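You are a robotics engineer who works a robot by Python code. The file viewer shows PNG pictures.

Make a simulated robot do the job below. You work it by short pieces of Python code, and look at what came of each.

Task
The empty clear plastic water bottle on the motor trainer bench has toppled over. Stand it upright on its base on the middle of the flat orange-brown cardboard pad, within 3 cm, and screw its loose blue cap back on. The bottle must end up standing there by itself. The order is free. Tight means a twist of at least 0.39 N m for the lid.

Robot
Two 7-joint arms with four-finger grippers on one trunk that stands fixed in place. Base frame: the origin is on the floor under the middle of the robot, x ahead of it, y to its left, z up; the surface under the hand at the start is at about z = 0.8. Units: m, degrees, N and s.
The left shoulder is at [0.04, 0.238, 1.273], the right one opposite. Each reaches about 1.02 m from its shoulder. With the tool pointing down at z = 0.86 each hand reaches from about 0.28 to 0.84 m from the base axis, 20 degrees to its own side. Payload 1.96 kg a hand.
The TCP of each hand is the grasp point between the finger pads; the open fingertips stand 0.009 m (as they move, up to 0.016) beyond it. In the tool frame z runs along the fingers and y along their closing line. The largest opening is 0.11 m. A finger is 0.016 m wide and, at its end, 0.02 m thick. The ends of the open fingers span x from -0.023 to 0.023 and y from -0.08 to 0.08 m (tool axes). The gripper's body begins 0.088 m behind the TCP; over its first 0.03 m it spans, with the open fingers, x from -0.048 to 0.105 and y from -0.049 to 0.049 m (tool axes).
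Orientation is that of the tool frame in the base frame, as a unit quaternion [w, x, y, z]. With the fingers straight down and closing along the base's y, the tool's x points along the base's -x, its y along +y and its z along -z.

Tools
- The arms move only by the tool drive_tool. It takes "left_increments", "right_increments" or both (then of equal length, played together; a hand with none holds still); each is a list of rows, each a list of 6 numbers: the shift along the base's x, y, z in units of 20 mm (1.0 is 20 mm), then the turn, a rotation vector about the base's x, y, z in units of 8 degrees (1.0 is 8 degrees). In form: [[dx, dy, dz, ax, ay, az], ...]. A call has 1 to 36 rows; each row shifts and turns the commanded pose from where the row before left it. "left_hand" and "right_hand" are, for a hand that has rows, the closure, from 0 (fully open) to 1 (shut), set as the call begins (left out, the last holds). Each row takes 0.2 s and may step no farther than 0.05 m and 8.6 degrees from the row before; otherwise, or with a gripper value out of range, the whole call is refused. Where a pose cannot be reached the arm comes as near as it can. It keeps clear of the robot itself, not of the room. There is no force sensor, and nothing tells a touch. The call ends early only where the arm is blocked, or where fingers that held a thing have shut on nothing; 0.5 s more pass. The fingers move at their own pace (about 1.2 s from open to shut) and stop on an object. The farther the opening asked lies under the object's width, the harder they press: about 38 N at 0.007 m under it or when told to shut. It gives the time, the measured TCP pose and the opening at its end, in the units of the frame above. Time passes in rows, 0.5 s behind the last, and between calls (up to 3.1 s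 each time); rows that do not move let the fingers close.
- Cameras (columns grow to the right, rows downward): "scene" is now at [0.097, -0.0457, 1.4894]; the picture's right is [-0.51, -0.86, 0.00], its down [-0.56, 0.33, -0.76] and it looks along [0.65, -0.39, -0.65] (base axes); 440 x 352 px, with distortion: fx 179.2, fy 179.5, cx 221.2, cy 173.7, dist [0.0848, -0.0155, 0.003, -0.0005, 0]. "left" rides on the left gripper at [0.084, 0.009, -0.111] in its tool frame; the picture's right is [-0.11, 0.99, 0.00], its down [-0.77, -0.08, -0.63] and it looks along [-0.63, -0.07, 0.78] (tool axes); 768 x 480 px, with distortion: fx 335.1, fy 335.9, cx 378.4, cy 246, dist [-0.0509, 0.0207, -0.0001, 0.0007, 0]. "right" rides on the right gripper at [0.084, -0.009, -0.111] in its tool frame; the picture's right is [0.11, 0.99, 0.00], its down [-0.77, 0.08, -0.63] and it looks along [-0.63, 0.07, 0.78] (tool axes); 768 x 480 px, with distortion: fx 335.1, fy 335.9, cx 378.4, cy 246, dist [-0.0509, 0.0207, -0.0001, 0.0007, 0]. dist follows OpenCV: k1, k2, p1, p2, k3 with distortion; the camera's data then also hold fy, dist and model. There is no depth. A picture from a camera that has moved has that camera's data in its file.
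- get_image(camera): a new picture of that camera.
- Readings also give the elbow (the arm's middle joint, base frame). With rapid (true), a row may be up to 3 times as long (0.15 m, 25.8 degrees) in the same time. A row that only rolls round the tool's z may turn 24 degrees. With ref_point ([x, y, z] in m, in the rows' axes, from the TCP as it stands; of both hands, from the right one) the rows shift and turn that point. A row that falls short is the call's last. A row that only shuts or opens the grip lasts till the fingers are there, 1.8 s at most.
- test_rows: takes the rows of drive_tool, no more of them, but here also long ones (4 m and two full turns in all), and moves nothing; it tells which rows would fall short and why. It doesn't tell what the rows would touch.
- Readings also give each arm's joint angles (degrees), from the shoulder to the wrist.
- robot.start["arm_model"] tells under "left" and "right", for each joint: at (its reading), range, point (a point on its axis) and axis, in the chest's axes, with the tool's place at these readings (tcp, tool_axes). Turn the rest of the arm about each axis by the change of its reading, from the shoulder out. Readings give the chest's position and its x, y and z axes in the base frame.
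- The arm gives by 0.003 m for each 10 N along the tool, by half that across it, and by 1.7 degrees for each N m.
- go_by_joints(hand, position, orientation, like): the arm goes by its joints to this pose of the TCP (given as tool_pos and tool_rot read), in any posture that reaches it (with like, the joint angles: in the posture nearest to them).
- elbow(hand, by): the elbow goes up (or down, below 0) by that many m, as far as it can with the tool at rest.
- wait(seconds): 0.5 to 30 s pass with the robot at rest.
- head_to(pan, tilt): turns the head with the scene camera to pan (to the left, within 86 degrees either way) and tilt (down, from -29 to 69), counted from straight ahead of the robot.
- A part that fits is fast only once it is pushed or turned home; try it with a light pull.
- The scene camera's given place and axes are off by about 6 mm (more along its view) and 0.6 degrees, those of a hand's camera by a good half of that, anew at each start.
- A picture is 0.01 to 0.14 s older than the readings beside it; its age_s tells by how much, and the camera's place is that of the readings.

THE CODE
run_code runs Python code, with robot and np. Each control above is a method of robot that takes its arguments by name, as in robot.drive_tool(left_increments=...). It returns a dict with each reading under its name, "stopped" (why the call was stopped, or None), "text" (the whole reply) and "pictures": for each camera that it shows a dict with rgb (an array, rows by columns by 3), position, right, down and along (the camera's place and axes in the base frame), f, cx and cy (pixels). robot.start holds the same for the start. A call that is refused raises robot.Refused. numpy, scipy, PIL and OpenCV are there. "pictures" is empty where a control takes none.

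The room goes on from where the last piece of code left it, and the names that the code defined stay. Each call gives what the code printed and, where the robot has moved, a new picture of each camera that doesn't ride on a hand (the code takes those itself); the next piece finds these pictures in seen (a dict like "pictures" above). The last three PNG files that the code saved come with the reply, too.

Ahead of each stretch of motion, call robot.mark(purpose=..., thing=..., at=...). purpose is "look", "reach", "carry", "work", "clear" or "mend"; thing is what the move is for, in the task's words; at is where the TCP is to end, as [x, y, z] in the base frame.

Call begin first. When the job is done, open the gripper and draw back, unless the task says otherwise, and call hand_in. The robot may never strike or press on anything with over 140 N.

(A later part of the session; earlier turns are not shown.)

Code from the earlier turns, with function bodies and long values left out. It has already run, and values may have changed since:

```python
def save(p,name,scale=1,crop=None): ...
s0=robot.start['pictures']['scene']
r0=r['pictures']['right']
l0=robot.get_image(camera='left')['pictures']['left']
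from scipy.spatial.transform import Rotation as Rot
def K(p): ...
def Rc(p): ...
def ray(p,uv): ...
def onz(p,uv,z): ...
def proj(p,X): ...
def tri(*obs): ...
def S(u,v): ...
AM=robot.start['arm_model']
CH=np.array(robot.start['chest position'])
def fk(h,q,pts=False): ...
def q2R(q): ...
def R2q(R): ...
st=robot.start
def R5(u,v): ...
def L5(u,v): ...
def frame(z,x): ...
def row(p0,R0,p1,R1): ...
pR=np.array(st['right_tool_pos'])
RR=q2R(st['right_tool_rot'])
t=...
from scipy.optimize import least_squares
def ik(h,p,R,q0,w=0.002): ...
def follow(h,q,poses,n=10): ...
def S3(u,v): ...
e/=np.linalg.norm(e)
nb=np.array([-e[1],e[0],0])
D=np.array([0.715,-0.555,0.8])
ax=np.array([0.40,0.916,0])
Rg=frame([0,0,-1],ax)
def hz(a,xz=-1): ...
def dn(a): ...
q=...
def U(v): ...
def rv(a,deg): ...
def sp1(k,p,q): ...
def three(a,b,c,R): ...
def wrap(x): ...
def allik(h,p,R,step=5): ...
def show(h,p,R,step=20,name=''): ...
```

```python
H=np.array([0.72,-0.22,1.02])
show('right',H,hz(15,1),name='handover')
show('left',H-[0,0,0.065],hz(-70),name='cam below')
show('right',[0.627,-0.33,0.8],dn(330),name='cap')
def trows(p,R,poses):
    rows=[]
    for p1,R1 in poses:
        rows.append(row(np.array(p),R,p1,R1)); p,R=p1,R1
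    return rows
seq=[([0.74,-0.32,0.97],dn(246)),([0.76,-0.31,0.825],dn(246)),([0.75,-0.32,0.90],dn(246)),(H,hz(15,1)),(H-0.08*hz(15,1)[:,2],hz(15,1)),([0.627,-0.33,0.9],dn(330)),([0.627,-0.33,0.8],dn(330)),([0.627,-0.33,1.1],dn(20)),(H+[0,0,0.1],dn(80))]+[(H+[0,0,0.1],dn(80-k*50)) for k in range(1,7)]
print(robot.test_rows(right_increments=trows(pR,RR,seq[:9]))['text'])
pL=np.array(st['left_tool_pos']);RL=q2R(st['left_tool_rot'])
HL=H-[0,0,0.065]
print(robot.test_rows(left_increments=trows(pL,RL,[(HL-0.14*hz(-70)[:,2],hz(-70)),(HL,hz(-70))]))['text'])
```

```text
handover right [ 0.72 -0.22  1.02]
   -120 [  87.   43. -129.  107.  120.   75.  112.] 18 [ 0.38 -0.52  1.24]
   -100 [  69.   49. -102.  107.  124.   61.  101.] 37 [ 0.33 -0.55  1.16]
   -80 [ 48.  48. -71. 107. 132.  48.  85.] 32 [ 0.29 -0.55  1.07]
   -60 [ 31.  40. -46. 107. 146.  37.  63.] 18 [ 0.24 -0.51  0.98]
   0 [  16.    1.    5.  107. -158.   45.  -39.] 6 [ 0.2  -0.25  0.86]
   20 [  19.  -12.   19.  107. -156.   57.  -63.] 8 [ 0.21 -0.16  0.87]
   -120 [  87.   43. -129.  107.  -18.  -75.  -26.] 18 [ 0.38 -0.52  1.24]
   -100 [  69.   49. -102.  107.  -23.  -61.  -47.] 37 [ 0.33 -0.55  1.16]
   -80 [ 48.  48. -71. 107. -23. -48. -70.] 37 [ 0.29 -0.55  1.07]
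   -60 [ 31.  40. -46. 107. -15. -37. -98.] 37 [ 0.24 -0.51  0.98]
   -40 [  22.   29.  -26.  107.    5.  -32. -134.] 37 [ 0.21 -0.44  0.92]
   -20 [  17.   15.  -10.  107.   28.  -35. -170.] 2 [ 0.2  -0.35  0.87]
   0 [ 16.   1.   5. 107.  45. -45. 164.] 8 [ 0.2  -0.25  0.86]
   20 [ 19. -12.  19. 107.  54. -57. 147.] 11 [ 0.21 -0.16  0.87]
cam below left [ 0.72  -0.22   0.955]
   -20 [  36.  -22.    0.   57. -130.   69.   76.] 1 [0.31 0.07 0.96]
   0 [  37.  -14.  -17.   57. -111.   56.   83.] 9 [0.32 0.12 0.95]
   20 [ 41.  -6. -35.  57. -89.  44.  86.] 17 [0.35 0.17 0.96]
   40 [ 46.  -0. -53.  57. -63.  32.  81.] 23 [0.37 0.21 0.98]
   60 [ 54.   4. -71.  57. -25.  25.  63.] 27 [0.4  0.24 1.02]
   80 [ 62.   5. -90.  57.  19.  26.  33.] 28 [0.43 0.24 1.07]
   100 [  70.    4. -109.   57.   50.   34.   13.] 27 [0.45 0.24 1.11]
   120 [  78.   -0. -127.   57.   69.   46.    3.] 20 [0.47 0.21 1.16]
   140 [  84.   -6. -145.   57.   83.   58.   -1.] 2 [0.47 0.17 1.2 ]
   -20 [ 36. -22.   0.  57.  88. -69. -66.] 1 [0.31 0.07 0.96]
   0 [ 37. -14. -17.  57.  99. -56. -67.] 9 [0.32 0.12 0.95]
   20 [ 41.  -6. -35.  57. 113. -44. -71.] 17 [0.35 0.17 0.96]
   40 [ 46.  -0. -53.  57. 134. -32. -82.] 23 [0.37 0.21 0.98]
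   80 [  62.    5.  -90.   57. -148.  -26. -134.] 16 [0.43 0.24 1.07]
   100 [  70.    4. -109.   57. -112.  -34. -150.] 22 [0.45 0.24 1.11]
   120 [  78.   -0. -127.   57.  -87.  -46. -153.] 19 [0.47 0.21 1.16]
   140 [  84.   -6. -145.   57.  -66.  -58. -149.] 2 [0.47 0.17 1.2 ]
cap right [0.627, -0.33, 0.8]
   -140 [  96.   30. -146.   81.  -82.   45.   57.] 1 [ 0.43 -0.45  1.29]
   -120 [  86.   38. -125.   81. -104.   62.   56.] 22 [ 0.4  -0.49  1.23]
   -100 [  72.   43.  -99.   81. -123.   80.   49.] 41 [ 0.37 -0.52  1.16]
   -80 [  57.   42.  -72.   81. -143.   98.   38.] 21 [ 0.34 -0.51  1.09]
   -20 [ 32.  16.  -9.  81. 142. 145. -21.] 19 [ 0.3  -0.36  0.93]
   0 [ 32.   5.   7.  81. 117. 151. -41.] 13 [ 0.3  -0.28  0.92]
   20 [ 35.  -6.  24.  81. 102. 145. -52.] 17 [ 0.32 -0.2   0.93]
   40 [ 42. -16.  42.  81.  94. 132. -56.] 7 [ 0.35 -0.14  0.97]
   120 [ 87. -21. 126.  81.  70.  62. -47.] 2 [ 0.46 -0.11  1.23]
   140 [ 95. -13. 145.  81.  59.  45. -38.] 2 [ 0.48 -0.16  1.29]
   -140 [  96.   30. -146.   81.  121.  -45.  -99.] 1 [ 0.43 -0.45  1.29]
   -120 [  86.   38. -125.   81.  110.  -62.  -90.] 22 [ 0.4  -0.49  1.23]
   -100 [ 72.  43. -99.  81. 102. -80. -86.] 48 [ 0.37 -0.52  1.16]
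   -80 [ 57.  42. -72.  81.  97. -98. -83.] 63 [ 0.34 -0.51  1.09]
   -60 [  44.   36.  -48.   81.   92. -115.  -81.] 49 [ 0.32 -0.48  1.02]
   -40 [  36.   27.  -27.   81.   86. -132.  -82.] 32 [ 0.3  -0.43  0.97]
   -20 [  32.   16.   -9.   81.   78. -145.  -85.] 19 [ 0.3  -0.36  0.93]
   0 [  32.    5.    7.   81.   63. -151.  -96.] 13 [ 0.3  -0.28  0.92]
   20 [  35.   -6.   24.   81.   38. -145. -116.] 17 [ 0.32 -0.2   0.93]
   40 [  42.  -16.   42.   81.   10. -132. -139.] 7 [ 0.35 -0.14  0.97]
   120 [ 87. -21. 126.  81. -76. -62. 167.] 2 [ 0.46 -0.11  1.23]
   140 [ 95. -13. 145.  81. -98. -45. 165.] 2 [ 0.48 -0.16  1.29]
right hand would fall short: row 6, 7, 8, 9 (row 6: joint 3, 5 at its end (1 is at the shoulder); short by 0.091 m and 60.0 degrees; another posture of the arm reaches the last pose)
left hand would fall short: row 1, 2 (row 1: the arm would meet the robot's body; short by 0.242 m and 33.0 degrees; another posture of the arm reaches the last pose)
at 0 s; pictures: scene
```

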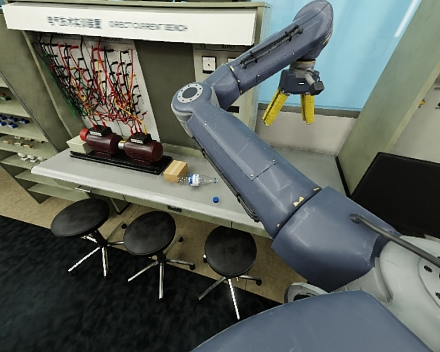

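```python
def pick(h,p,R,sw,sg):
    c=[s for s in allik(h,p,R,5) if s[1][5]*sg>0]
    return min(c,key=lambda s:abs(s[0]-sw))[1]
def sweep(h,q0,q1):
    q0=np.array(q0);a=fk(h,q0)[0];b=fk(h,q1)[0];print(h,q0,q1.round(0))
    for s in np.linspace(0,1,11):
        X,R,P=fk(h,q0+(q1-q0)*s,True); t=np.clip((X-a)@(b-a)/((b-a)@(b-a)),0,1)
        print('  ',X.round(2),R[:,2].round(2),'dev',round(np.linalg.norm(X-a-t*(b-a)),2),'bench e,n',round((X-D)@e,2),round((X-D)@nb,2),'el',P[3].round(2),'wr',P[5].round(2))
for p in ([0.74,-0.32,0.99],[0.62,-0.25,1.05]):
  for sw in (-70,0,40):
    sweep('right',st['right_joint angles'],pick('right',p,dn(246),sw,-1))
sweep('left',st['left_joint angles'],pick('left',HL-0.14*hz(-70)[:,2],hz(-70),70,1))
```

```text
0.48 -0.22  1.33] wr [ 0.47 -0.54  1.47]
   [ 0.42 -0.62  1.3 ] [-0.32 -0.4  -0.86] dev 0.11 bench e,n -0.26 0.16 el [ 0.48 -0.24  1.31] wr [ 0.49 -0.53  1.49]
   [ 0.41 -0.69  1.41] [-0.47 -0.77 -0.43] dev 0.24 bench e,n -0.32 0.12 el [ 0.48 -0.25  1.28] wr [ 0.51 -0.51  1.51]
   [ 0.46 -0.7   1.55] [-0.37 -0.92  0.15] dev 0.35 bench e,n -0.29 0.07 el [ 0.48 -0.27  1.26] wr [ 0.54 -0.49  1.52]
   [ 0.56 -0.64  1.66] [-0.05 -0.75  0.66] dev 0.44 bench e,n -0.16 0.05 el [ 0.48 -0.28  1.24] wr [ 0.57 -0.46  1.51]
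   [ 0.69 -0.51  1.69] [ 0.37 -0.32  0.87] dev 0.5 bench e,n 0.02 0.05 el [ 0.48 -0.29  1.21] wr [ 0.61 -0.44  1.49]
   [ 0.8  -0.36  1.62] [0.7  0.19 0.69] dev 0.53 bench e,n 0.2 0.08 el [ 0.47 -0.31  1.18] wr [ 0.65 -0.41  1.46]
   [ 0.86 -0.25  1.47] [0.8  0.56 0.19] dev 0.47 bench e,n 0.32 0.12 el [ 0.46 -0.32  1.16] wr [ 0.68 -0.38  1.42]
   [ 0.85 -0.2   1.27] [ 0.64  0.65 -0.4 ] dev 0.32 bench e,n 0.34 0.16 el [ 0.45 -0.33  1.13] wr [ 0.71 -0.35  1.36]
   [ 0.8  -0.23  1.1 ] [ 0.32  0.43 -0.84] dev 0.15 bench e,n 0.28 0.17 el [ 0.44 -0.34  1.11] wr [ 0.73 -0.33  1.3 ]
   [ 0.74 -0.32  0.99] [ 0.  0. -1.] dev 0.0 bench e,n 0.18 0.15 el [ 0.42 -0.36  1.08] wr [ 0.74 -0.32  1.22]
right [ 95.9  -6.3  66.5 100.2  19.7 147.3  49.3] [  65.  -11.   40.   63.   16. -147.  -37.]
   [ 0.47 -0.54  1.24] [ 0. -0. -1.] dev 0.0 bench e,n -0.16 0.18 el [ 0.48 -0.22  1.33] wr [ 0.47 -0.54  1.47]
   [ 0.41 -0.59  1.27] [-0.43 -0.29 -0.86] dev 0.09 bench e,n -0.25 0.19 el [ 0.48 -0.22  1.31] wr [ 0.51 -0.52  1.46]
   [ 0.4  -0.65  1.34] [-0.62 -0.62 -0.48] dev 0.17 bench e,n -0.3 0.15 el [ 0.48 -0.21  1.29] wr [ 0.54 -0.51  1.45]
   [ 0.45 -0.69  1.44] [-0.52 -0.86  0.  ] dev 0.25 bench e,n -0.28 0.09 el [ 0.48 -0.21  1.26] wr [ 0.57 -0.49  1.44]
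   [ 0.57 -0.68  1.51] [-0.14 -0.91  0.39] dev 0.32 bench e,n -0.19 0.01 el [ 0.48 -0.2   1.24] wr [ 0.6  -0.47  1.42]
   [ 0.72 -0.62  1.52] [ 0.36 -0.76  0.54] dev 0.38 bench e,n -0.05 -0.05 el [ 0.48 -0.2   1.22] wr [ 0.63 -0.45  1.4 ]
   [ 0.84 -0.53  1.46] [ 0.8  -0.46  0.4 ] dev 0.42 bench e,n 0.11 -0.07 el [ 0.47 -0.19  1.2 ] wr [ 0.66 -0.43  1.37]
   [ 0.91 -0.43  1.34] [ 0.99 -0.13  0.01] dev 0.37 bench e,n 0.23 -0.05 el [ 0.47 -0.19  1.17] wr [ 0.69 -0.4   1.34]
   [ 0.91 -0.35  1.19] [ 0.88  0.11 -0.47] dev 0.26 bench e,n 0.28 0.01 el [ 0.46 -0.18  1.15] wr [ 0.71 -0.38  1.3 ]
   [ 0.84 -0.31  1.07] [ 0.5   0.16 -0.85] dev 0.13 bench e,n 0.26 0.09 el [ 0.46 -0.18  1.13] wr [ 0.73 -0.35  1.26]
   [ 0.74 -0.32  0.99] [ 0.  0. -1.] dev 0.0 bench e,n 0.18 0.15 el [ 0.45 -0.17  1.11] wr [ 0.74 -0.32  1.22]
right [ 95.9  -6.3  66.5 100.2  19.7 147.3  49.3] [  74.   39.  -64.   96.  129. -136.   37.]
   [ 0.47 -0.54  1.24] [ 0. -0. -1.] dev 0.0 bench e,n -0.16 0.18 el [ 0.48 -0.22  1.33] wr [ 0.47 -0.54  1.47]
   [ 0.4  -0.63  1.33] [-0.23 -0.43 -0.87] dev 0.14 bench e,n -0.28 0.17 el [ 0.48 -0.25  1.32] wr [ 0.45 -0.53  1.53]
   [ 0.35 -0.68  1.47] [-0.42 -0.78 -0.46] dev 0.3 bench e,n -0.36 0.16 el [ 0.48 -0.28  1.31] wr [ 0.44 -0.5   1.57]
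   [ 0.33 -0.66  1.64] [-0.48 -0.86  0.15] dev 0.44 bench e,n -0.35 0.19 el [ 0.48 -0.31  1.3 ] wr [ 0.44 -0.46  1.6 ]
   [ 0.37 -0.55  1.78] [-0.37 -0.59  0.72] dev 0.55 bench e,n -0.25 0.24 el [ 0.47 -0.34  1.28] wr [ 0.45 -0.42  1.62]
   [ 0.46 -0.38  1.84] [-0.1  -0.06  0.99] dev 0.62 bench e,n -0.06 0.3 el [ 0.47 -0.36  1.27] wr [ 0.48 -0.37  1.61]
   [ 0.56 -0.2   1.78] [0.23 0.5  0.83] dev 0.64 bench e,n 0.13 0.36 el [ 0.46 -0.39  1.25] wr [ 0.51 -0.32  1.59]
   [ 0.65 -0.09  1.61] [0.44 0.84 0.31] dev 0.56 bench e,n 0.28 0.38 el [ 0.45 -0.42  1.24] wr [ 0.55 -0.28  1.54]
   [ 0.69 -0.07  1.39] [ 0.45  0.82 -0.35] dev 0.39 bench e,n 0.32 0.37 el [ 0.43 -0.44  1.22] wr [ 0.58 -0.25  1.47]
   [ 0.67 -0.13  1.19] [ 0.26  0.49 -0.83] dev 0.19 bench e,n 0.26 0.34 el [ 0.41 -0.47  1.2 ] wr [ 0.61 -0.24  1.38]
   [ 0.62 -0.25  1.05] [ 0.  0. -1.] dev 0.0 bench e,n 0.14 0.29 el [ 0.39 -0.49  1.19] wr [ 0.62 -0.25  1.28]
right [ 95.9  -6.3  66.5 100.2  19.7 147.3  49.3] [  67.   35.  -52.   96.  136. -153.   48.]
   [ 0.47 -0.54  1.24] [ 0. -0. -1.] dev 0.0 bench e,n -0.16 0.18 el [ 0.48 -0.22  1.33] wr [ 0.47 -0.54  1.47]
   [ 0.4  -0.63  1.32] [-0.25 -0.43 -0.87] dev 0.14 bench e,n -0.28 0.16 el [ 0.48 -0.25  1.32] wr [ 0.46 -0.53  1.51]
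   [ 0.35 -0.69  1.45] [-0.42 -0.79 -0.44] dev 0.28 bench e,n -0.35 0.15 el [ 0.48 -0.28  1.3 ] wr [ 0.45 -0.51  1.55]
   [ 0.35 -0.68  1.62] [-0.45 -0.88  0.18] dev 0.42 bench e,n -0.35 0.16 el [ 0.48 -0.3   1.28] wr [ 0.45 -0.48  1.58]
   [ 0.4  -0.57  1.76] [-0.29 -0.6   0.75] dev 0.52 bench e,n -0.24 0.2 el [ 0.47 -0.33  1.26] wr [ 0.47 -0.44  1.59]
   [ 0.49 -0.4   1.81] [ 0.   -0.05  1.  ] dev 0.59 bench e,n -0.05 0.26 el [ 0.47 -0.35  1.24] wr [ 0.49 -0.39  1.58]
   [ 0.59 -0.23  1.74] [0.29 0.52 0.8 ] dev 0.6 bench e,n 0.14 0.32 el [ 0.46 -0.38  1.22] wr [ 0.52 -0.35  1.56]
   [ 0.66 -0.11  1.57] [0.44 0.86 0.24] dev 0.52 bench e,n 0.27 0.36 el [ 0.45 -0.4   1.2 ] wr [ 0.56 -0.31  1.51]
   [ 0.67 -0.09  1.36] [ 0.38  0.83 -0.4 ] dev 0.35 bench e,n 0.29 0.37 el [ 0.43 -0.43  1.18] wr [ 0.59 -0.28  1.45]
   [ 0.65 -0.15  1.18] [ 0.19  0.48 -0.86] dev 0.17 bench e,n 0.24 0.34 el [ 0.41 -0.45  1.16] wr [ 0.61 -0.26  1.37]
   [ 0.62 -0.25  1.05] [ 0.  0. -1.] dev 0.0 bench e,n 0.14 0.29 el [ 0.39 -0.47  1.14] wr [ 0.62 -0.25  1.28]
right [ 95.9  -6.3  66.5 100.2  19.7 147.3  49.3] [  67.   35.  -52.   96.  136. -153.   48.]
   [ 0.47 -0.54  1.24] [ 0. -0. -1.] dev 0.0 bench e,n -0.16 0.18 el [ 0.48 -0.22  1.33] wr [ 0.47 -0.54  1.47]
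   [ 0.4  -0.63  1.32] [-0.25 -0.43 -0.87] dev 0.14 bench e,n -0.28 0.16 el [ 0.48 -0.25  1.32] wr [ 0.46 -0.53  1.51]
   [ 0.35 -0.69  1.45] [-0.42 -0.79 -0.44] dev 0.28 bench e,n -0.35 0.15 el [ 0.48 -0.28  1.3 ] wr [ 0.45 -0.51  1.55]
   [ 0.35 -0.68  1.62] [-0.45 -0.88  0.18] dev 0.42 bench e,n -0.35 0.16 el [ 0.48 -0.3   1.28] wr [ 0.45 -0.48  1.58]
   [ 0.4  -0.57  1.76] [-0.29 -0.6   0.75] dev 0.52 bench e,n -0.24 0.2 el [ 0.47 -0.33  1.26] wr [ 0.47 -0.44  1.59]
   [ 0.49 -0.4   1.81] [ 0.   -0.05  1.  ] dev 0.59 bench e,n -0.05 0.26 el [ 0.47 -0.35  1.24] wr [ 0.49 -0.39  1.58]
   [ 0.59 -0.23  1.74] [0.29 0.52 0.8 ] dev 0.6 bench e,n 0.14 0.32 el [ 0.46 -0.38  1.22] wr [ 0.52 -0.35  1.56]
   [ 0.66 -0.11  1.57] [0.44 0.86 0.24] dev 0.52 bench e,n 0.27 0.36 el [ 0.45 -0.4   1.2 ] wr [ 0.56 -0.31  1.51]
   [ 0.67 -0.09  1.36] [ 0.38  0.83 -0.4 ] dev 0.35 bench e,n 0.29 0.37 el [ 0.43 -0.43  1.18] wr [ 0.59 -0.28  1.45]
   [ 0.65 -0.15  1.18] [ 0.19  0.48 -0.86] dev 0.17 bench e,n 0.24 0.34 el [ 0.41 -0.45  1.16] wr [ 0.61 -0.26  1.37]
   [ 0.62 -0.25  1.05] [ 0.  0. -1.] dev 0.0 bench e,n 0.14 0.29 el [ 0.39 -0.47  1.14] wr [ 0.62 -0.25  1.28]
left [108.4   1.9  77.9  83.8  26.3 128.9  44. ] [ 51.  23. -75.  80. -15.  20.  59.]
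   [0.49 0.62 1.28] [ 0.  0. -1.] dev 0.0 bench e,n 0.65 1.0 el [0.46 0.28 1.42] wr [0.49 0.62 1.51]
   [0.41 0.68 1.34] [-0.31  0.33 -0.89] dev 0.12 bench e,n 0.63 1.1 el [0.47 0.3  1.38] wr [0.48 0.6  1.55]
   [0.35 0.69 1.45] [-0.6   0.54 -0.59] dev 0.23 bench e,n 0.6 1.15 el [0.47 0.31 1.35] wr [0.49 0.56 1.58]
   [0.34 0.64 1.56] [-0.78  0.6  -0.16] dev 0.32 bench e,n 0.56 1.12 el [0.47 0.32 1.31] wr [0.52 0.51 1.6 ]
   [0.37 0.55 1.66] [-0.82  0.49  0.3 ] dev 0.4 bench e,n 0.52 1.03 el [0.47 0.33 1.27] wr [0.56 0.44 1.59]
   [0.45 0.42 1.7 ] [-0.69  0.25  0.68] dev 0.47 bench e,n 0.48 0.89 el [0.47 0.33 1.23] wr [0.61 0.36 1.55]
   [0.55 0.27 1.68] [-0.45 -0.08  0.89] dev 0.51 bench e,n 0.45 0.71 el [0.46 0.34 1.19] wr [0.65 0.29 1.47]
   [0.64 0.13 1.57] [-0.16 -0.42  0.89] dev 0.48 bench e,n 0.42 0.54 el [0.45 0.35 1.14] wr [0.68 0.22 1.37]
   [0.7  0.01 1.4 ] [ 0.1 -0.7  0.7] dev 0.38 bench e,n 0.38 0.41 el [0.43 0.36 1.1 ] wr [0.68 0.17 1.24]
   [ 0.72 -0.06  1.18] [ 0.28 -0.88  0.38] dev 0.21 bench e,n 0.34 0.35 el [0.4  0.37 1.06] wr [0.65 0.14 1.1 ]
   [ 0.67 -0.09  0.96] [ 0.34 -0.94 -0.  ] dev 0.0 bench e,n 0.29 0.37 el [0.37 0.38 1.02] wr [0.59 0.13 0.96]
at 0 s; pictures: none, as the robot has not moved
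```

```python
show('right',H+[0,0,0.095],dn(330),step=10,name='screw')
show('right',[0.41,-0.637,1.01],dn(150),name='pad')
def pit(a,p,xz=-1):
    z=[np.cos(np.radians(a))*np.cos(np.radians(p)),np.sin(np.radians(a))*np.cos(np.radians(p)),-np.sin(np.radians(p))]
    return frame(z,[0,0,xz])
for via in [([0.75,0.5,1.02],pit(0,40)),([0.7,0.4,1.0],pit(-10,30)),([0.78,0.3,1.0],pit(-15,20))]:
    print(via[0],robot.test_rows(left_increments=trows(pL,RL,[via,(HL-0.14*hz(-70)[:,2],hz(-70)),(HL,hz(-70))]))['text'])
```

```text
screw right [ 0.72  -0.22   1.115]
   -140 [ 120.   18. -143.   70.  -66.   78.   37.] 4 [ 0.43 -0.35  1.46]
   -130 [ 116.   21. -133.   70.  -78.   84.   39.] 14 [ 0.43 -0.38  1.44]
   -120 [ 112.   24. -123.   70.  -89.   91.   40.] 24 [ 0.43 -0.4   1.41]
   -110 [ 107.   27. -112.   70. -101.   98.   39.] 35 [ 0.44 -0.41  1.38]
   -100 [ 101.   28. -101.   70. -113.  107.   37.] 46 [ 0.44 -0.42  1.35]
   -90 [  96.   29.  -90.   70. -125.  116.   33.] 39 [ 0.44 -0.42  1.31]
   -80 [  90.   28.  -78.   70. -138.  126.   27.] 26 [ 0.45 -0.42  1.28]
   -70 [  85.   27.  -67.   70. -153.  137.   19.] 11 [ 0.45 -0.41  1.25]
   140 [120. -20. 145.  70.  23.  78. -17.] 2 [ 0.42 -0.1   1.46]
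   -140 [ 120.   18. -143.   70.  157.  -78. -100.] 4 [ 0.43 -0.35  1.46]
   -130 [ 116.   21. -133.   70.  150.  -84.  -93.] 14 [ 0.43 -0.38  1.44]
   -120 [ 112.   24. -123.   70.  144.  -91.  -87.] 20 [ 0.43 -0.4   1.41]
   -110 [ 107.   27. -112.   70.  139.  -98.  -81.] 25 [ 0.44 -0.41  1.38]
   -100 [ 101.   28. -101.   70.  135. -107.  -75.] 29 [ 0.44 -0.42  1.35]
   -90 [  96.   29.  -90.   70.  132. -116.  -70.] 32 [ 0.44 -0.42  1.31]
   -80 [  90.   28.  -78.   70.  130. -126.  -64.] 34 [ 0.45 -0.42  1.28]
   -70 [  85.   27.  -67.   70.  130. -137.  -58.] 27 [ 0.45 -0.41  1.25]
   -60 [  80.   24.  -57.   70.  131. -150.  -50.] 14 [ 0.45 -0.4   1.22]
   140 [ 120.  -20.  145.   70. -114.  -78. -153.] 2 [ 0.42 -0.1   1.46]
pad right [0.41, -0.637, 1.01]
   -180 [-39. 146. -35. 103.  -8.  30. 155.] 1 [ 0.29 -0.5   1.53]
   -180 [141.  34. 145. 103.  -8.  30. 155.] 2 [ 0.29 -0.5   1.53]
   -140 [ -22.  121.  -18.  103.  -77.   54. -161.] 11 [ 0.15 -0.62  1.47]
   -120 [ -13.  108.  -11.  103.  -98.   73. -160.] 12 [ 0.1  -0.66  1.39]
   -100 [  -1.   94.   -9.  103. -117.   95. -166.] 6 [ 0.07 -0.68  1.3 ]
   60 [ 67.   6.  73. 103.  48. 150.  46.] 14 [ 0.45 -0.32  1.11]
   80 [ 80.   4.  86. 103.  58. 119.  63.] 27 [ 0.47 -0.3   1.2 ]
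   100 [ 94.   4. 100. 103.  60.  95.  74.] 27 [ 0.48 -0.3   1.3 ]
   120 [107.   8. 113. 103.  57.  73.  85.] 31 [ 0.46 -0.33  1.39]
   140 [120.  15. 125. 103.  49.  54.  98.] 22 [ 0.42 -0.38  1.47]
   160 [131.  24. 136. 103.  30.  38. 120.] 11 [ 0.36 -0.44  1.51]
   -160 [-30. 134. -26. 103. 150. -38.  26.] 13 [ 0.22 -0.57  1.51]
   -140 [-22. 121. -18. 103. 131. -54.  48.] 26 [ 0.15 -0.62  1.47]
   -120 [-13. 108. -11. 103. 123. -73.  61.] 39 [ 0.1  -0.66  1.39]
   -100 [ -1.  94.  -9. 103. 120. -95.  72.] 41 [ 0.07 -0.68  1.3 ]
   -80 [  -3.   80.    8.  103.  122. -119.   83.] 41 [ 0.07 -0.68  1.2 ]
   -60 [   6.   67.   14.  103.  132. -150.  100.] 14 [ 0.09 -0.65  1.11]
   60 [  67.    6.   73.  103.   -9. -150.  -10.] 14 [ 0.45 -0.32  1.11]
   80 [  80.    4.   86.  103.  -41. -119.  -36.] 27 [ 0.47 -0.3   1.2 ]
   100 [ 94.   4. 100. 103. -63. -95. -49.] 27 [ 0.48 -0.3   1.3 ]
   120 [107.   8. 113. 103. -82. -73. -54.] 31 [ 0.46 -0.33  1.39]
   140 [ 120.   15.  125.  103. -103.  -54.  -54.] 22 [ 0.42 -0.38  1.47]
   160 [ 131.   24.  136.  103. -131.  -38.  -41.] 11 [ 0.36 -0.44  1.51]
[0.75, 0.5, 1.02] left hand would fall short: row 2, 3 (row 2: joint 2, 3 at its end (1 is at the shoulder); short by 0.174 m and 23.0 degrees; another posture of the arm reaches the last pose)
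[0.7, 0.4, 1.0] left hand would fall short: row 2, 3 (row 2: joint 2, 3 at its end (1 is at the shoulder); short by 0.185 m and 25.0 degrees; another posture of the arm reaches the last pose)
[0.78, 0.3, 1.0] left hand would fall short: row 2, 3 (row 2: joint 2, 3 at its end (1 is at the shoulder); short by 0.189 m and 27.0 degrees; another posture of the arm reaches the last pose)
at 0 s; pictures: scene
```

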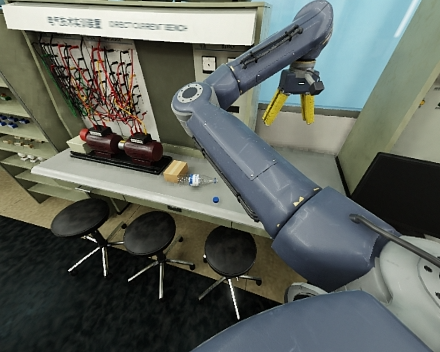

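```python
def sweep(h,q0,q1,n=9):
    q0=np.array(q0);a=fk(h,q0)[0];b=fk(h,q1)[0];print(h,q0.round(0),q1.round(0))
    for s in np.linspace(0,1,n):
        X,R,P=fk(h,q0+(q1-q0)*s,True); t=np.clip((X-a)@(b-a)/((b-a)@(b-a)),0,1)
        print('  ',X.round(2),'z',R[:,2].round(2),'x',R[:,0].round(2),'dev',round(np.linalg.norm(X-a-t*(b-a)),2),'n',round((X-D)@nb,2))
ql_=pick('right',[0.72,-0.30,0.96],dn(246),30,1)
qh1=pick('right',H,hz(15,1),-80,1);qh2=pick('right',H,hz(15,1),-80,-1)
sweep('right',ql_,qh1);sweep('right',ql_,qh2)
Hb=H-0.1*hz(15,1)[:,2]
qc=pick('right',[0.61,-0.34,0.92],dn(330),-80,-1)
sweep('right',pick('right',Hb,hz(15,1),-80,1),qc)
sweep('right',pick('right',Hb,hz(15,1),-80,-1),qc)
```

```text
right [ 57. -10.  29.  69.  78. 158.  19.] [ 48.  48. -71. 107. 132.  48.  85.]
   [ 0.72 -0.3   0.96] z [ 0.  0. -1.] x [-0.41 -0.91 -0.  ] dev 0.0 n 0.18
   [ 0.73 -0.4   1.02] z [ 0.12 -0.37 -0.92] x [-0.42 -0.86  0.29] dev 0.12 n 0.1
   [ 0.75 -0.46  1.1 ] z [ 0.26 -0.66 -0.7 ] x [-0.43 -0.73  0.53] dev 0.21 n 0.05
   [ 0.77 -0.48  1.17] z [ 0.41 -0.83 -0.39] x [-0.45 -0.55  0.7 ] dev 0.28 n 0.02
   [ 0.78 -0.46  1.23] z [ 0.57 -0.82 -0.06] x [-0.45 -0.38  0.81] dev 0.32 n 0.02
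   [ 0.8  -0.4   1.25] z [ 0.74 -0.65  0.18] x [-0.42 -0.23  0.87] dev 0.3 n 0.05
   [ 0.8  -0.33  1.21] z [ 0.89 -0.36  0.28] x [-0.35 -0.13  0.93] dev 0.24 n 0.1
   [ 0.78 -0.26  1.13] z [ 0.98 -0.04  0.21] x [-0.21 -0.06  0.97] dev 0.14 n 0.17
   [ 0.72 -0.22  1.02] z [ 0.97  0.26 -0.  ] x [ 0. -0.  1.] dev 0.0 n 0.24
right [ 57. -10.  29.  69.  78. 158.  19.] [ 48.  48. -71. 107. -23. -48. -70.]
   [ 0.72 -0.3   0.96] z [ 0.  0. -1.] x [-0.41 -0.91 -0.  ] dev 0.0 n 0.18
   [ 0.69 -0.48  1.08] z [-0.06 -0.73 -0.68] x [-0.11 -0.67  0.73] dev 0.22 n 0.07
   [ 0.66 -0.53  1.27] z [-0.12 -0.99  0.06] x [0.27 0.02 0.96] dev 0.39 n 0.05
   [ 0.65 -0.44  1.43] z [-0.1  -0.66  0.74] x [0.69 0.49 0.54] dev 0.47 n 0.13
   [ 0.67 -0.28  1.47] z [ 0.06 -0.03  1.  ] x [ 0.95  0.3  -0.05] dev 0.46 n 0.24
   [ 0.71 -0.14  1.39] z [0.33 0.51 0.79] x [ 0.93 -0.3  -0.19] dev 0.38 n 0.31
   [ 0.74 -0.09  1.24] z [0.62 0.69 0.37] x [ 0.67 -0.71  0.21] dev 0.25 n 0.32
   [ 0.75 -0.13  1.1 ] z [0.84 0.54 0.05] x [ 0.31 -0.57  0.76] dev 0.12 n 0.28
   [ 0.72 -0.22  1.02] z [ 0.97  0.26 -0.  ] x [ 0. -0.  1.] dev 0.0 n 0.24
right [ 34.  55. -62. 122. 128.  52.  79.] [  66.   48.  -72.   93.  110. -110.  -72.]
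   [ 0.62 -0.25  1.02] z [ 0.97  0.26 -0.  ] x [ 0. -0.  1.] dev 0.0 n 0.29
   [ 0.63 -0.19  1.04] z [0.86 0.51 0.06] x [-0.33  0.45  0.83] dev 0.06 n 0.32
   [ 0.62 -0.15  1.04] z [0.69 0.72 0.02] x [-0.68  0.63  0.37] dev 0.1 n 0.36
   [ 0.6  -0.12  1.02] z [ 0.5   0.86 -0.11] x [-0.86  0.47 -0.2 ] dev 0.13 n 0.39
   [ 0.59 -0.12  0.99] z [ 0.31  0.89 -0.32] x [-0.77  0.04 -0.64] dev 0.14 n 0.41
   [ 0.58 -0.14  0.95] z [ 0.16  0.81 -0.56] x [-0.42 -0.46 -0.78] dev 0.13 n 0.4
   [ 0.58 -0.19  0.92] z [ 0.06  0.62 -0.78] x [ 0.07 -0.79 -0.61] dev 0.12 n 0.36
   [ 0.59 -0.26  0.91] z [ 0.01  0.34 -0.94] x [ 0.54 -0.8  -0.28] dev 0.07 n 0.3
   [ 0.61 -0.34  0.92] z [-0.  0. -1.] x [ 0.87 -0.5  -0.  ] dev 0.0 n 0.23
right [ 34.  55. -62. 122. -24. -52. -73.] [  66.   48.  -72.   93.  110. -110.  -72.]
   [ 0.62 -0.25  1.02] z [ 0.97  0.26 -0.  ] x [ 0. -0.  1.] dev 0.0 n 0.29
   [ 0.65 -0.28  0.99] z [ 0.98  0.12 -0.16] x [ 0.17 -0.08  0.98] dev 0.04 n 0.24
   [ 0.67 -0.31  0.96] z [ 0.94  0.   -0.33] x [ 0.33 -0.16  0.93] dev 0.06 n 0.2
   [ 0.68 -0.33  0.93] z [ 0.86 -0.09 -0.51] x [ 0.48 -0.25  0.84] dev 0.07 n 0.18
   [ 0.68 -0.35  0.91] z [ 0.72 -0.14 -0.67] x [ 0.61 -0.33  0.72] dev 0.07 n 0.17
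   [ 0.67 -0.36  0.9 ] z [ 0.56 -0.16 -0.81] x [ 0.71 -0.41  0.57] dev 0.07 n 0.17
   [ 0.65 -0.36  0.89] z [ 0.38 -0.14 -0.92] x [ 0.79 -0.47  0.39] dev 0.05 n 0.19
   [ 0.63 -0.35  0.9 ] z [ 0.19 -0.08 -0.98] x [ 0.84 -0.5   0.2 ] dev 0.03 n 0.2
   [ 0.61 -0.34  0.92] z [-0.  0. -1.] x [ 0.87 -0.5  -0.  ] dev 0.0 n 0.23
at 0 s; pictures: none, as the robot has not moved
```

```python
import time
def rollz(R,d): return R@rv([0,0,1],d)
t0=time.time()
for a in (15,30):
  base=[([0.74,-0.32,0.97],dn(246)),([0.76,-0.31,0.825],dn(246)),([0.75,-0.32,0.90],dn(246)),(H,hz(a,1)),(H-0.08*hz(a,1)[:,2],hz(a,1))]
  for a2 in (45,60,75):
    for p2 in (-10,10):
      s=base+[([0.60,-0.30,1.02],rollz(pit(a2,p2,1),-50)),([0.60,-0.32,0.96],rollz(pit(a2,50,1),-110)),([0.627,-0.33,0.9],dn(230)),([0.627,-0.33,0.8],dn(230)),([0.627,-0.33,1.12],dn(330)),(H+[0,0,0.1],dn(40))]
      print(a,a2,p2,robot.test_rows(right_increments=trows(pR,RR,s))['text'][:200])
print(time.time()-t0)
```

```text
15 45 -10 every row is in reach
15 45 10 every row is in reach
15 60 -10 every row is in reach
15 60 10 every row is in reach
15 75 -10 every row is in reach
15 75 10 every row is in reach
30 45 -10 every row is in reach
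30 45 10 every row is in reach
30 60 -10 every row is in reach
30 60 10 every row is in reach
30 75 -10 every row is in reach
30 75 10 every row is in reach
20.989401817321777
at 0 s; pictures: scene
```

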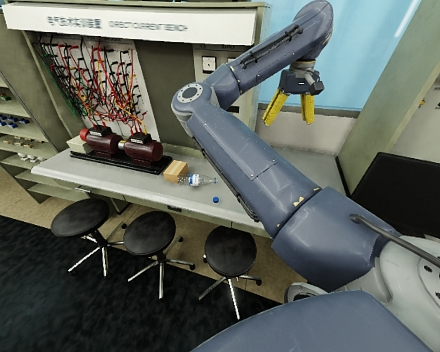

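```python
for via in [([0.6,0.5,0.9],pit(0,20)),([0.6,0.5,0.9],pit(40,10)),([0.8,0.5,1.0],pit(30,10)),([0.9,0.35,1.0],pit(0,10)),([0.6,0.45,0.85],pit(0,70)),([0.65,0.3,0.9],pit(-60,50)),([0.55,0.3,1.0],pit(-70,30)),([0.75,0.3,1.0],pit(-70,30)),([0.75,0.3,1.0],pit(20,0)),([0.75,0.3,1.0],pit(0,80))]:
    print(via[0],via[1][:,2].round(2),robot.test_rows(left_increments=trows(pL,RL,[via,(HL-0.14*hz(-60)[:,2],hz(-60)),(HL,hz(-60))]))['text'])
```

```text
[0.6, 0.5, 0.9] [ 0.94  0.   -0.34] left hand would fall short: row 2, 3 (row 2: joint 2, 3 at its end (1 is at the shoulder); short by 0.25 m and 26.0 degrees; another posture of the arm reaches the last pose)
[0.6, 0.5, 0.9] [ 0.75  0.63 -0.17] left hand would fall short: row 1, 2, 3 (row 1: joint 2, 5 at its end (1 is at the shoulder); short by 0.077 m and 17.0 degrees; another posture of the arm reaches the last pose)
[0.8, 0.5, 1.0] [ 0.85  0.49 -0.17] left hand would fall short: row 2, 3 (row 2: joint 5, 7 at its end (1 is at the shoulder); short by 0.499 m and 74.0 degrees; another posture of the arm reaches the last pose)
[0.9, 0.35, 1.0] [ 0.98  0.   -0.17] left hand would fall short: row 2, 3 (row 2: joint 2, 3 at its end (1 is at the shoulder); short by 0.259 m and 31.0 degrees; another posture of the arm reaches the last pose)
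[0.6, 0.45, 0.85] [ 0.34  0.   -0.94] left hand would fall short: row 2, 3 (row 2: joint 2, 3 at its end (1 is at the shoulder); short by 0.27 m and 42.0 degrees; another posture of the arm reaches the last pose)
[0.65, 0.3, 0.9] [ 0.32 -0.56 -0.77] left hand would fall short: row 2, 3 (row 2: joint 2, 3 at its end (1 is at the shoulder); short by 0.178 m and 22.0 degrees; another posture of the arm reaches the last pose)
[0.55, 0.3, 1.0] [ 0.3  -0.81 -0.5 ] left hand would fall short: row 2, 3 (row 2: joint 2, 3 at its end (1 is at the shoulder); short by 0.18 m and 14.0 degrees; another posture of the arm reaches the last pose)
[0.75, 0.3, 1.0] [ 0.3  -0.81 -0.5 ] left hand would fall short: row 2, 3 (row 2: joint 2, 3 at its end (1 is at the shoulder); short by 0.145 m and 11.0 degrees; another posture of the arm reaches the last pose)
[0.75, 0.3, 1.0] [ 0.94  0.34 -0.  ] left hand would fall short: row 1, 2, 3 (row 1: the arm would meet the robot's body; short by 0.108 m and 20.0 degrees; another posture of the arm reaches the last pose)
[0.75, 0.3, 1.0] [ 0.17  0.   -0.98] left hand would fall short: row 2, 3 (row 2: the arm would meet the robot's body; short by 0.284 m and 67.0 degrees; another posture of the arm reaches the last pose)
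at 0 s; pictures: scene
```

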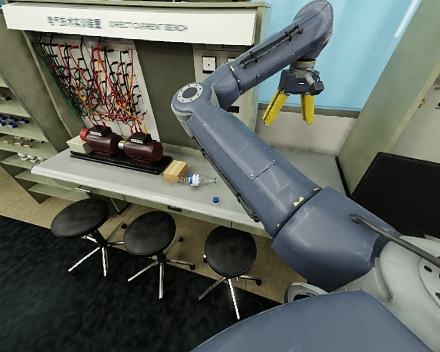

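```python
def dev(h,q0,q1,n=13):
    q0=np.array(q0);Xs=np.array([fk(h,q0+(q1-q0)*s)[0] for s in np.linspace(0,1,n)]);a,b=Xs[0],Xs[-1]
    t=np.clip((Xs-a)@(b-a)/((b-a)@(b-a)),0,1)
    return np.linalg.norm(Xs-a-t[:,None]*(b-a),axis=1).max(),np.linalg.norm(np.diff(Xs,axis=0),axis=1).sum(),Xs[:,2].min()-min(a[2],b[2])
qL0=np.array(st['left_joint angles'])
res=[]
for p,a,pp in [([0.64,-0.08,0.955],-60,0),([0.62,0.0,0.955],-60,0),([0.62,0.05,0.97],-50,15),([0.62,0.15,1.0],-45,30),([0.62,0.15,0.95],-45,60),([0.62,0.2,0.95],-80,30),([0.62,0.25,1.0],-20,30)]:
    out=[(dev('left',qL0,q),sw,q) for sw,q,mg,el in allik('left',p,pit(a,pp),20) if q[2]<30 and mg>4]
    out.sort(key=lambda x:x[0][0])
    for o in out[:3]: print(p,a,pp,np.round(o[0],2),o[1],o[2].round(0))
```

```text
[0.64, -0.08, 0.955] -60 0 [0.28 1.22 0.  ] -20 [  16.  -17.    2.   93. -138.   76.   89.]
[0.64, -0.08, 0.955] -60 0 [0.29 1.29 0.  ] -20 [ 16. -17.   2.  93.  84. -76. -48.]
[0.64, -0.08, 0.955] -60 0 [0.31 1.37 0.  ] 0 [ 17.  -4. -13.  93.  86. -58. -46.]
[0.62, 0.0, 0.955] -60 0 [0.25 1.13 0.  ] -20 [  14.  -14.   10.   99. -139.   88.   85.]
[0.62, 0.0, 0.955] -60 0 [0.27 1.23 0.  ] -20 [ 14. -14.  10.  99.  92. -88. -43.]
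[0.62, 0.0, 0.955] -60 0 [0.28 1.3  0.  ] 0 [ 14.  -1.  -5.  99.  94. -68. -44.]
[0.62, 0.05, 0.97] -50 15 [0.25 1.22 0.  ] -20 [ 16. -15.  12. 112.  75. -98. -23.]
[0.62, 0.05, 0.97] -50 15 [0.27 1.32 0.  ] 0 [ 14.  -1.  -2. 112.  73. -81. -17.]
[0.62, 0.05, 0.97] -50 15 [0.3  1.43 0.  ] 20 [ 17.  14. -16. 112.  69. -63. -10.]
[0.62, 0.15, 1.0] -45 30 [0.27 1.23 0.  ] -20 [  25.  -12.   20.  118.   81. -130.    2.]
[0.62, 0.15, 1.0] -45 30 [0.29 1.33 0.  ] 0 [  22.    2.    6.  118.   79. -112.    6.]
[0.62, 0.15, 1.0] -45 30 [0.32 1.44 0.  ] 20 [ 22.  17.  -7. 118.  77. -94.  10.]
[0.62, 0.15, 0.95] -45 60 [0.16 0.71 0.  ] 0 [ 30.  -0.  -1. 109. 137. 154.  84.]
[0.62, 0.15, 0.95] -45 60 [0.38 1.5  0.  ] 0 [  30.   -0.   -1.  109.   88. -154.   36.]
[0.62, 0.15, 0.95] -45 60 [0.41 1.62 0.  ] 20 [  32.   14.  -15.  109.   88. -135.   37.]
[0.62, 0.2, 0.95] -80 30 [0.29 1.17 0.  ] 20 [  29.   21.   -2.   90. -139.  117.   81.]
[0.62, 0.2, 0.95] -80 30 [0.33 1.38 0.  ] 0 [  30.    8.   14.   90.  122. -142.   -9.]
[0.62, 0.2, 0.95] -80 30 [0.33 1.3  0.  ] 40 [  31.   33.  -18.   90. -116.   95.   93.]
[0.62, 0.25, 1.0] -20 30 [0.21 1.13 0.  ] -20 [  22.  -11.   24.  125.   60. -116.    3.]
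[0.62, 0.25, 1.0] -20 30 [0.24 1.24 0.  ] 0 [  17.    3.   11.  125.   60. -105.   15.]
[0.62, 0.25, 1.0] -20 30 [0.29 1.37 0.  ] 20 [ 16.  19.  -2. 125.  58. -93.  26.]
at 0 s; pictures: none, as the robot has not moved
```

```python
from scipy.interpolate import CubicSpline
from scipy.spatial.transform import RotationSpline
cmd={'right':[pR.copy(),RR.copy()],'left':[pL.copy(),RL.copy()]}
last=dict(st)
def path(h,poses,v=0.035,w=7.5,n=None,ease=0.25):
    P=np.array([cmd[h][0]]+[np.array(p,float) for p,_ in poses]);Rs=Rot.from_matrix(np.array([cmd[h][1]]+[R for _,R in poses]))
    d=np.maximum(np.maximum(np.linalg.norm(np.diff(P,axis=0),axis=1)/v,np.degrees((Rs[1:]*Rs[:-1].inv()).magnitude())/w),1e-3)
    T=np.r_[0,np.cumsum(d)]
    cs=CubicSpline(T,P,bc_type='natural');rs=RotationSpline(T,Rs)
    tt=np.linspace(0,T[-1],400);Pp=cs(tt);Rr=rs(tt)
    c=np.r_[0,np.cumsum(np.maximum(np.linalg.norm(np.diff(Pp,axis=0),axis=1)/v,np.degrees((Rr[1:]*Rr[:-1].inv()).magnitude())/w)+1e-9)]
    N=n or int(np.ceil(c[-1]+(2 if c[-1]>2 else 0)))
    sp=np.minimum(1,np.minimum(np.arange(1,N+1),np.arange(N,0,-1))/3);s=np.r_[0,np.cumsum(sp)]/sp.sum()
    ts=np.interp(s*c[-1],c,tt);Pp=cs(ts);Rr=rs(ts).as_matrix()
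    return [row(Pp[i],Rr[i],Pp[i+1],Rr[i+1]) for i in range(N)]
def integ(h,rows,ref=None):
    p,R=cmd[h][0].copy(),cmd[h][1].copy();out=[]
    o=R.T@np.array(ref) if ref is not None else np.zeros(3)
    for r in rows:
        c=p+R@o+np.array(r[:3])*0.02;R=Rot.from_rotvec(np.radians(np.array(r[3:])*8)).as_matrix()@R;p=c-R@o;out.append((p,R))
    return out
def meas(h,r=None):
    r=r or last; return np.array(r[h+'_tool_pos']),q2R(r[h+'_tool_rot'])
def rep(r,hs=('right','left')):
    global last
    last=r; print('t',r['t'],'stopped',r['stopped'])
    for h in hs:
        p,R=meas(h,r);print(' ',h,p,'dp mm',((p-cmd[h][0])*1000).round(1),'dR',np.degrees(Rot.from_matrix(R@cmd[h][1].T).as_rotvec()).round(2),'open',r[h+'_opening'],'q',np.array(r[h+'_joint angles']),'el',np.round(r[h+'_elbow'],2))
def drive(right=None,left=None,rh=None,lh=None,ref=None):
    kw={}
    if right is not None: kw['right_increments']=[[float(x) for x in r] for r in right]
    if left is not None: kw['left_increments']=[[float(x) for x in r] for r in left]
    if rh is not None: kw['right_hand']=float(rh)
    if lh is not None: kw['left_hand']=float(lh)
    if ref is not None: kw['ref_point']=[float(x) for x in ref]
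    r=robot.drive_tool(**kw)
    if right is not None: cmd['right']=list(integ('right',right,ref)[-1])
    if left is not None: cmd['left']=list(integ('left',left,ref)[-1])
    rep(r); return r
def img(c): return robot.get_image(camera=c)['pictures'][c]
print(proj(r0,[D,D+[0,0,0.2],D+[0,0,0.4]]))
PG=[0.725,-0.36,0.97]
rows=path('right',[([0.58,-0.42,1.07],dn(200)),(PG,dn(246))])
print(len(rows),robot.test_rows(right_increments=rows)['text'])
robot.mark(purpose='reach',thing='the toppled water bottle',at=PG)
r=drive(right=rows); print(r['text'])
r1=img('right');save(r1,'r.png',2)
```

```text
[[414.083  193.7575]
 [425.6203 265.6677]
 [447.6526 406.0145]]
15 every row is in reach
t 3.5 stopped None
  right [ 0.7254 -0.3592  0.9689] dp mm [ 0.4  0.8 -1.1] dR [0.23 0.28 0.01] open 0.1098 q [ 70.7 -14.7  61.8  64.6  71.9 127.3  26.3] el [ 0.46 -0.15  1.15]
  left [0.4905 0.6173 1.2764] dp mm [ 0.  -0.1  0. ] dR [ 0.   -0.11 -0.  ] open 0.11 q [108.4   1.9  77.9  83.8  26.3 128.9  44. ] el [0.46 0.28 1.42]
t: 3.5
left_tool_pos: [0.4905, 0.6173, 1.2764]
left_tool_rot: [0.001, 0.0, 1.0, 0.001]
left_opening: 0.11
left_joint angles: [108.4, 1.9, 77.9, 83.8, 26.3, 128.9, 44.0]
left_elbow: [0.4574, 0.2831, 1.4189]
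right_tool_pos: [0.7254, -0.3592, 0.9689]
right_tool_rot: [-0.001, -0.545, 0.839, 0.003]
right_opening: 0.1098
right_joint angles: [70.7, -14.7, 61.8, 64.6, 71.9, 127.3, 26.3]
right_elbow: [0.4568, -0.1532, 1.1458]
right joints allow a turn about the tool's z of: [150.0, -210.0]
chest position: [0.0002, -0.001, 1.2735]
chest axes: [[1.0, 0.0, 0.0], [0.0, 1.0, 0.0], [0.0, 0.0, 1.0]]
head pan, tilt: [-30.7, 40.6]
at 4 s; pictures: scene, r.png
```

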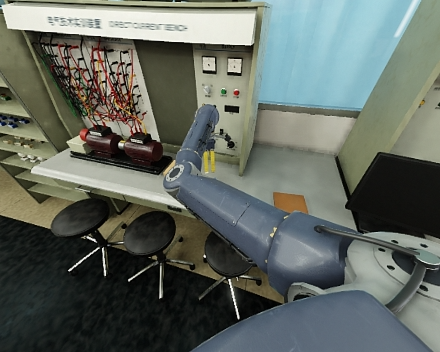

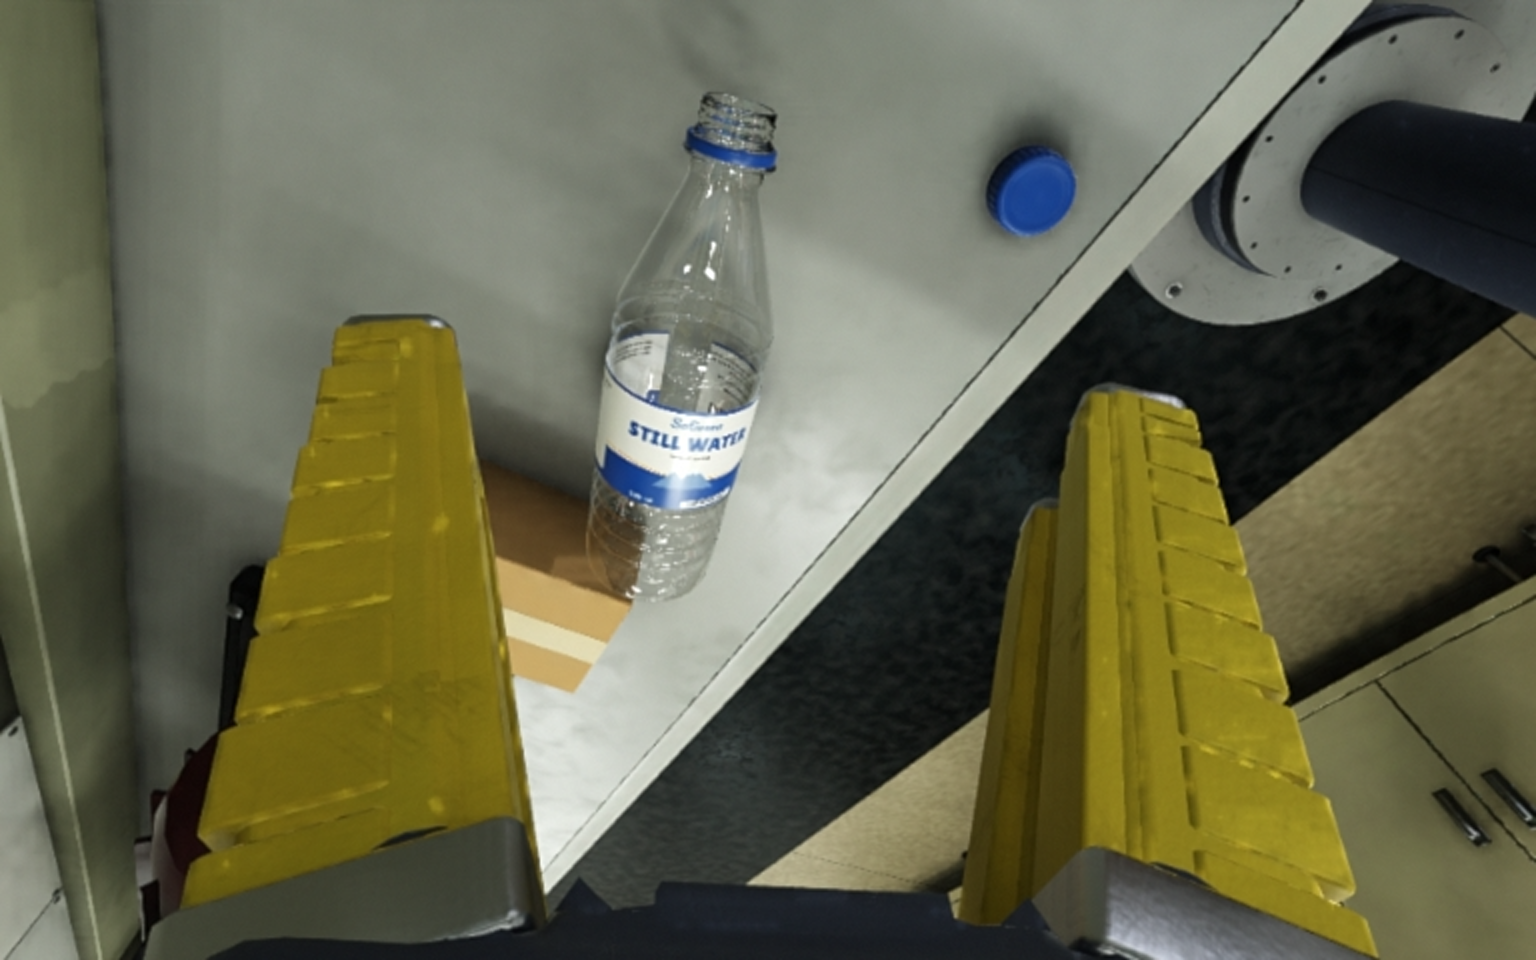

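```python
s1=seen['scene']
save(r1,'a.png',5,(270,30,420,310));save(r1,'b.png',10,(480,60,560,130));save(r0,'c.png',12,(490,85,560,200))
print(r1['position'])
```

```text
[ 0.6993 -0.4403  1.0796]
at 4 s; pictures: a.png, b.png, c.png
```

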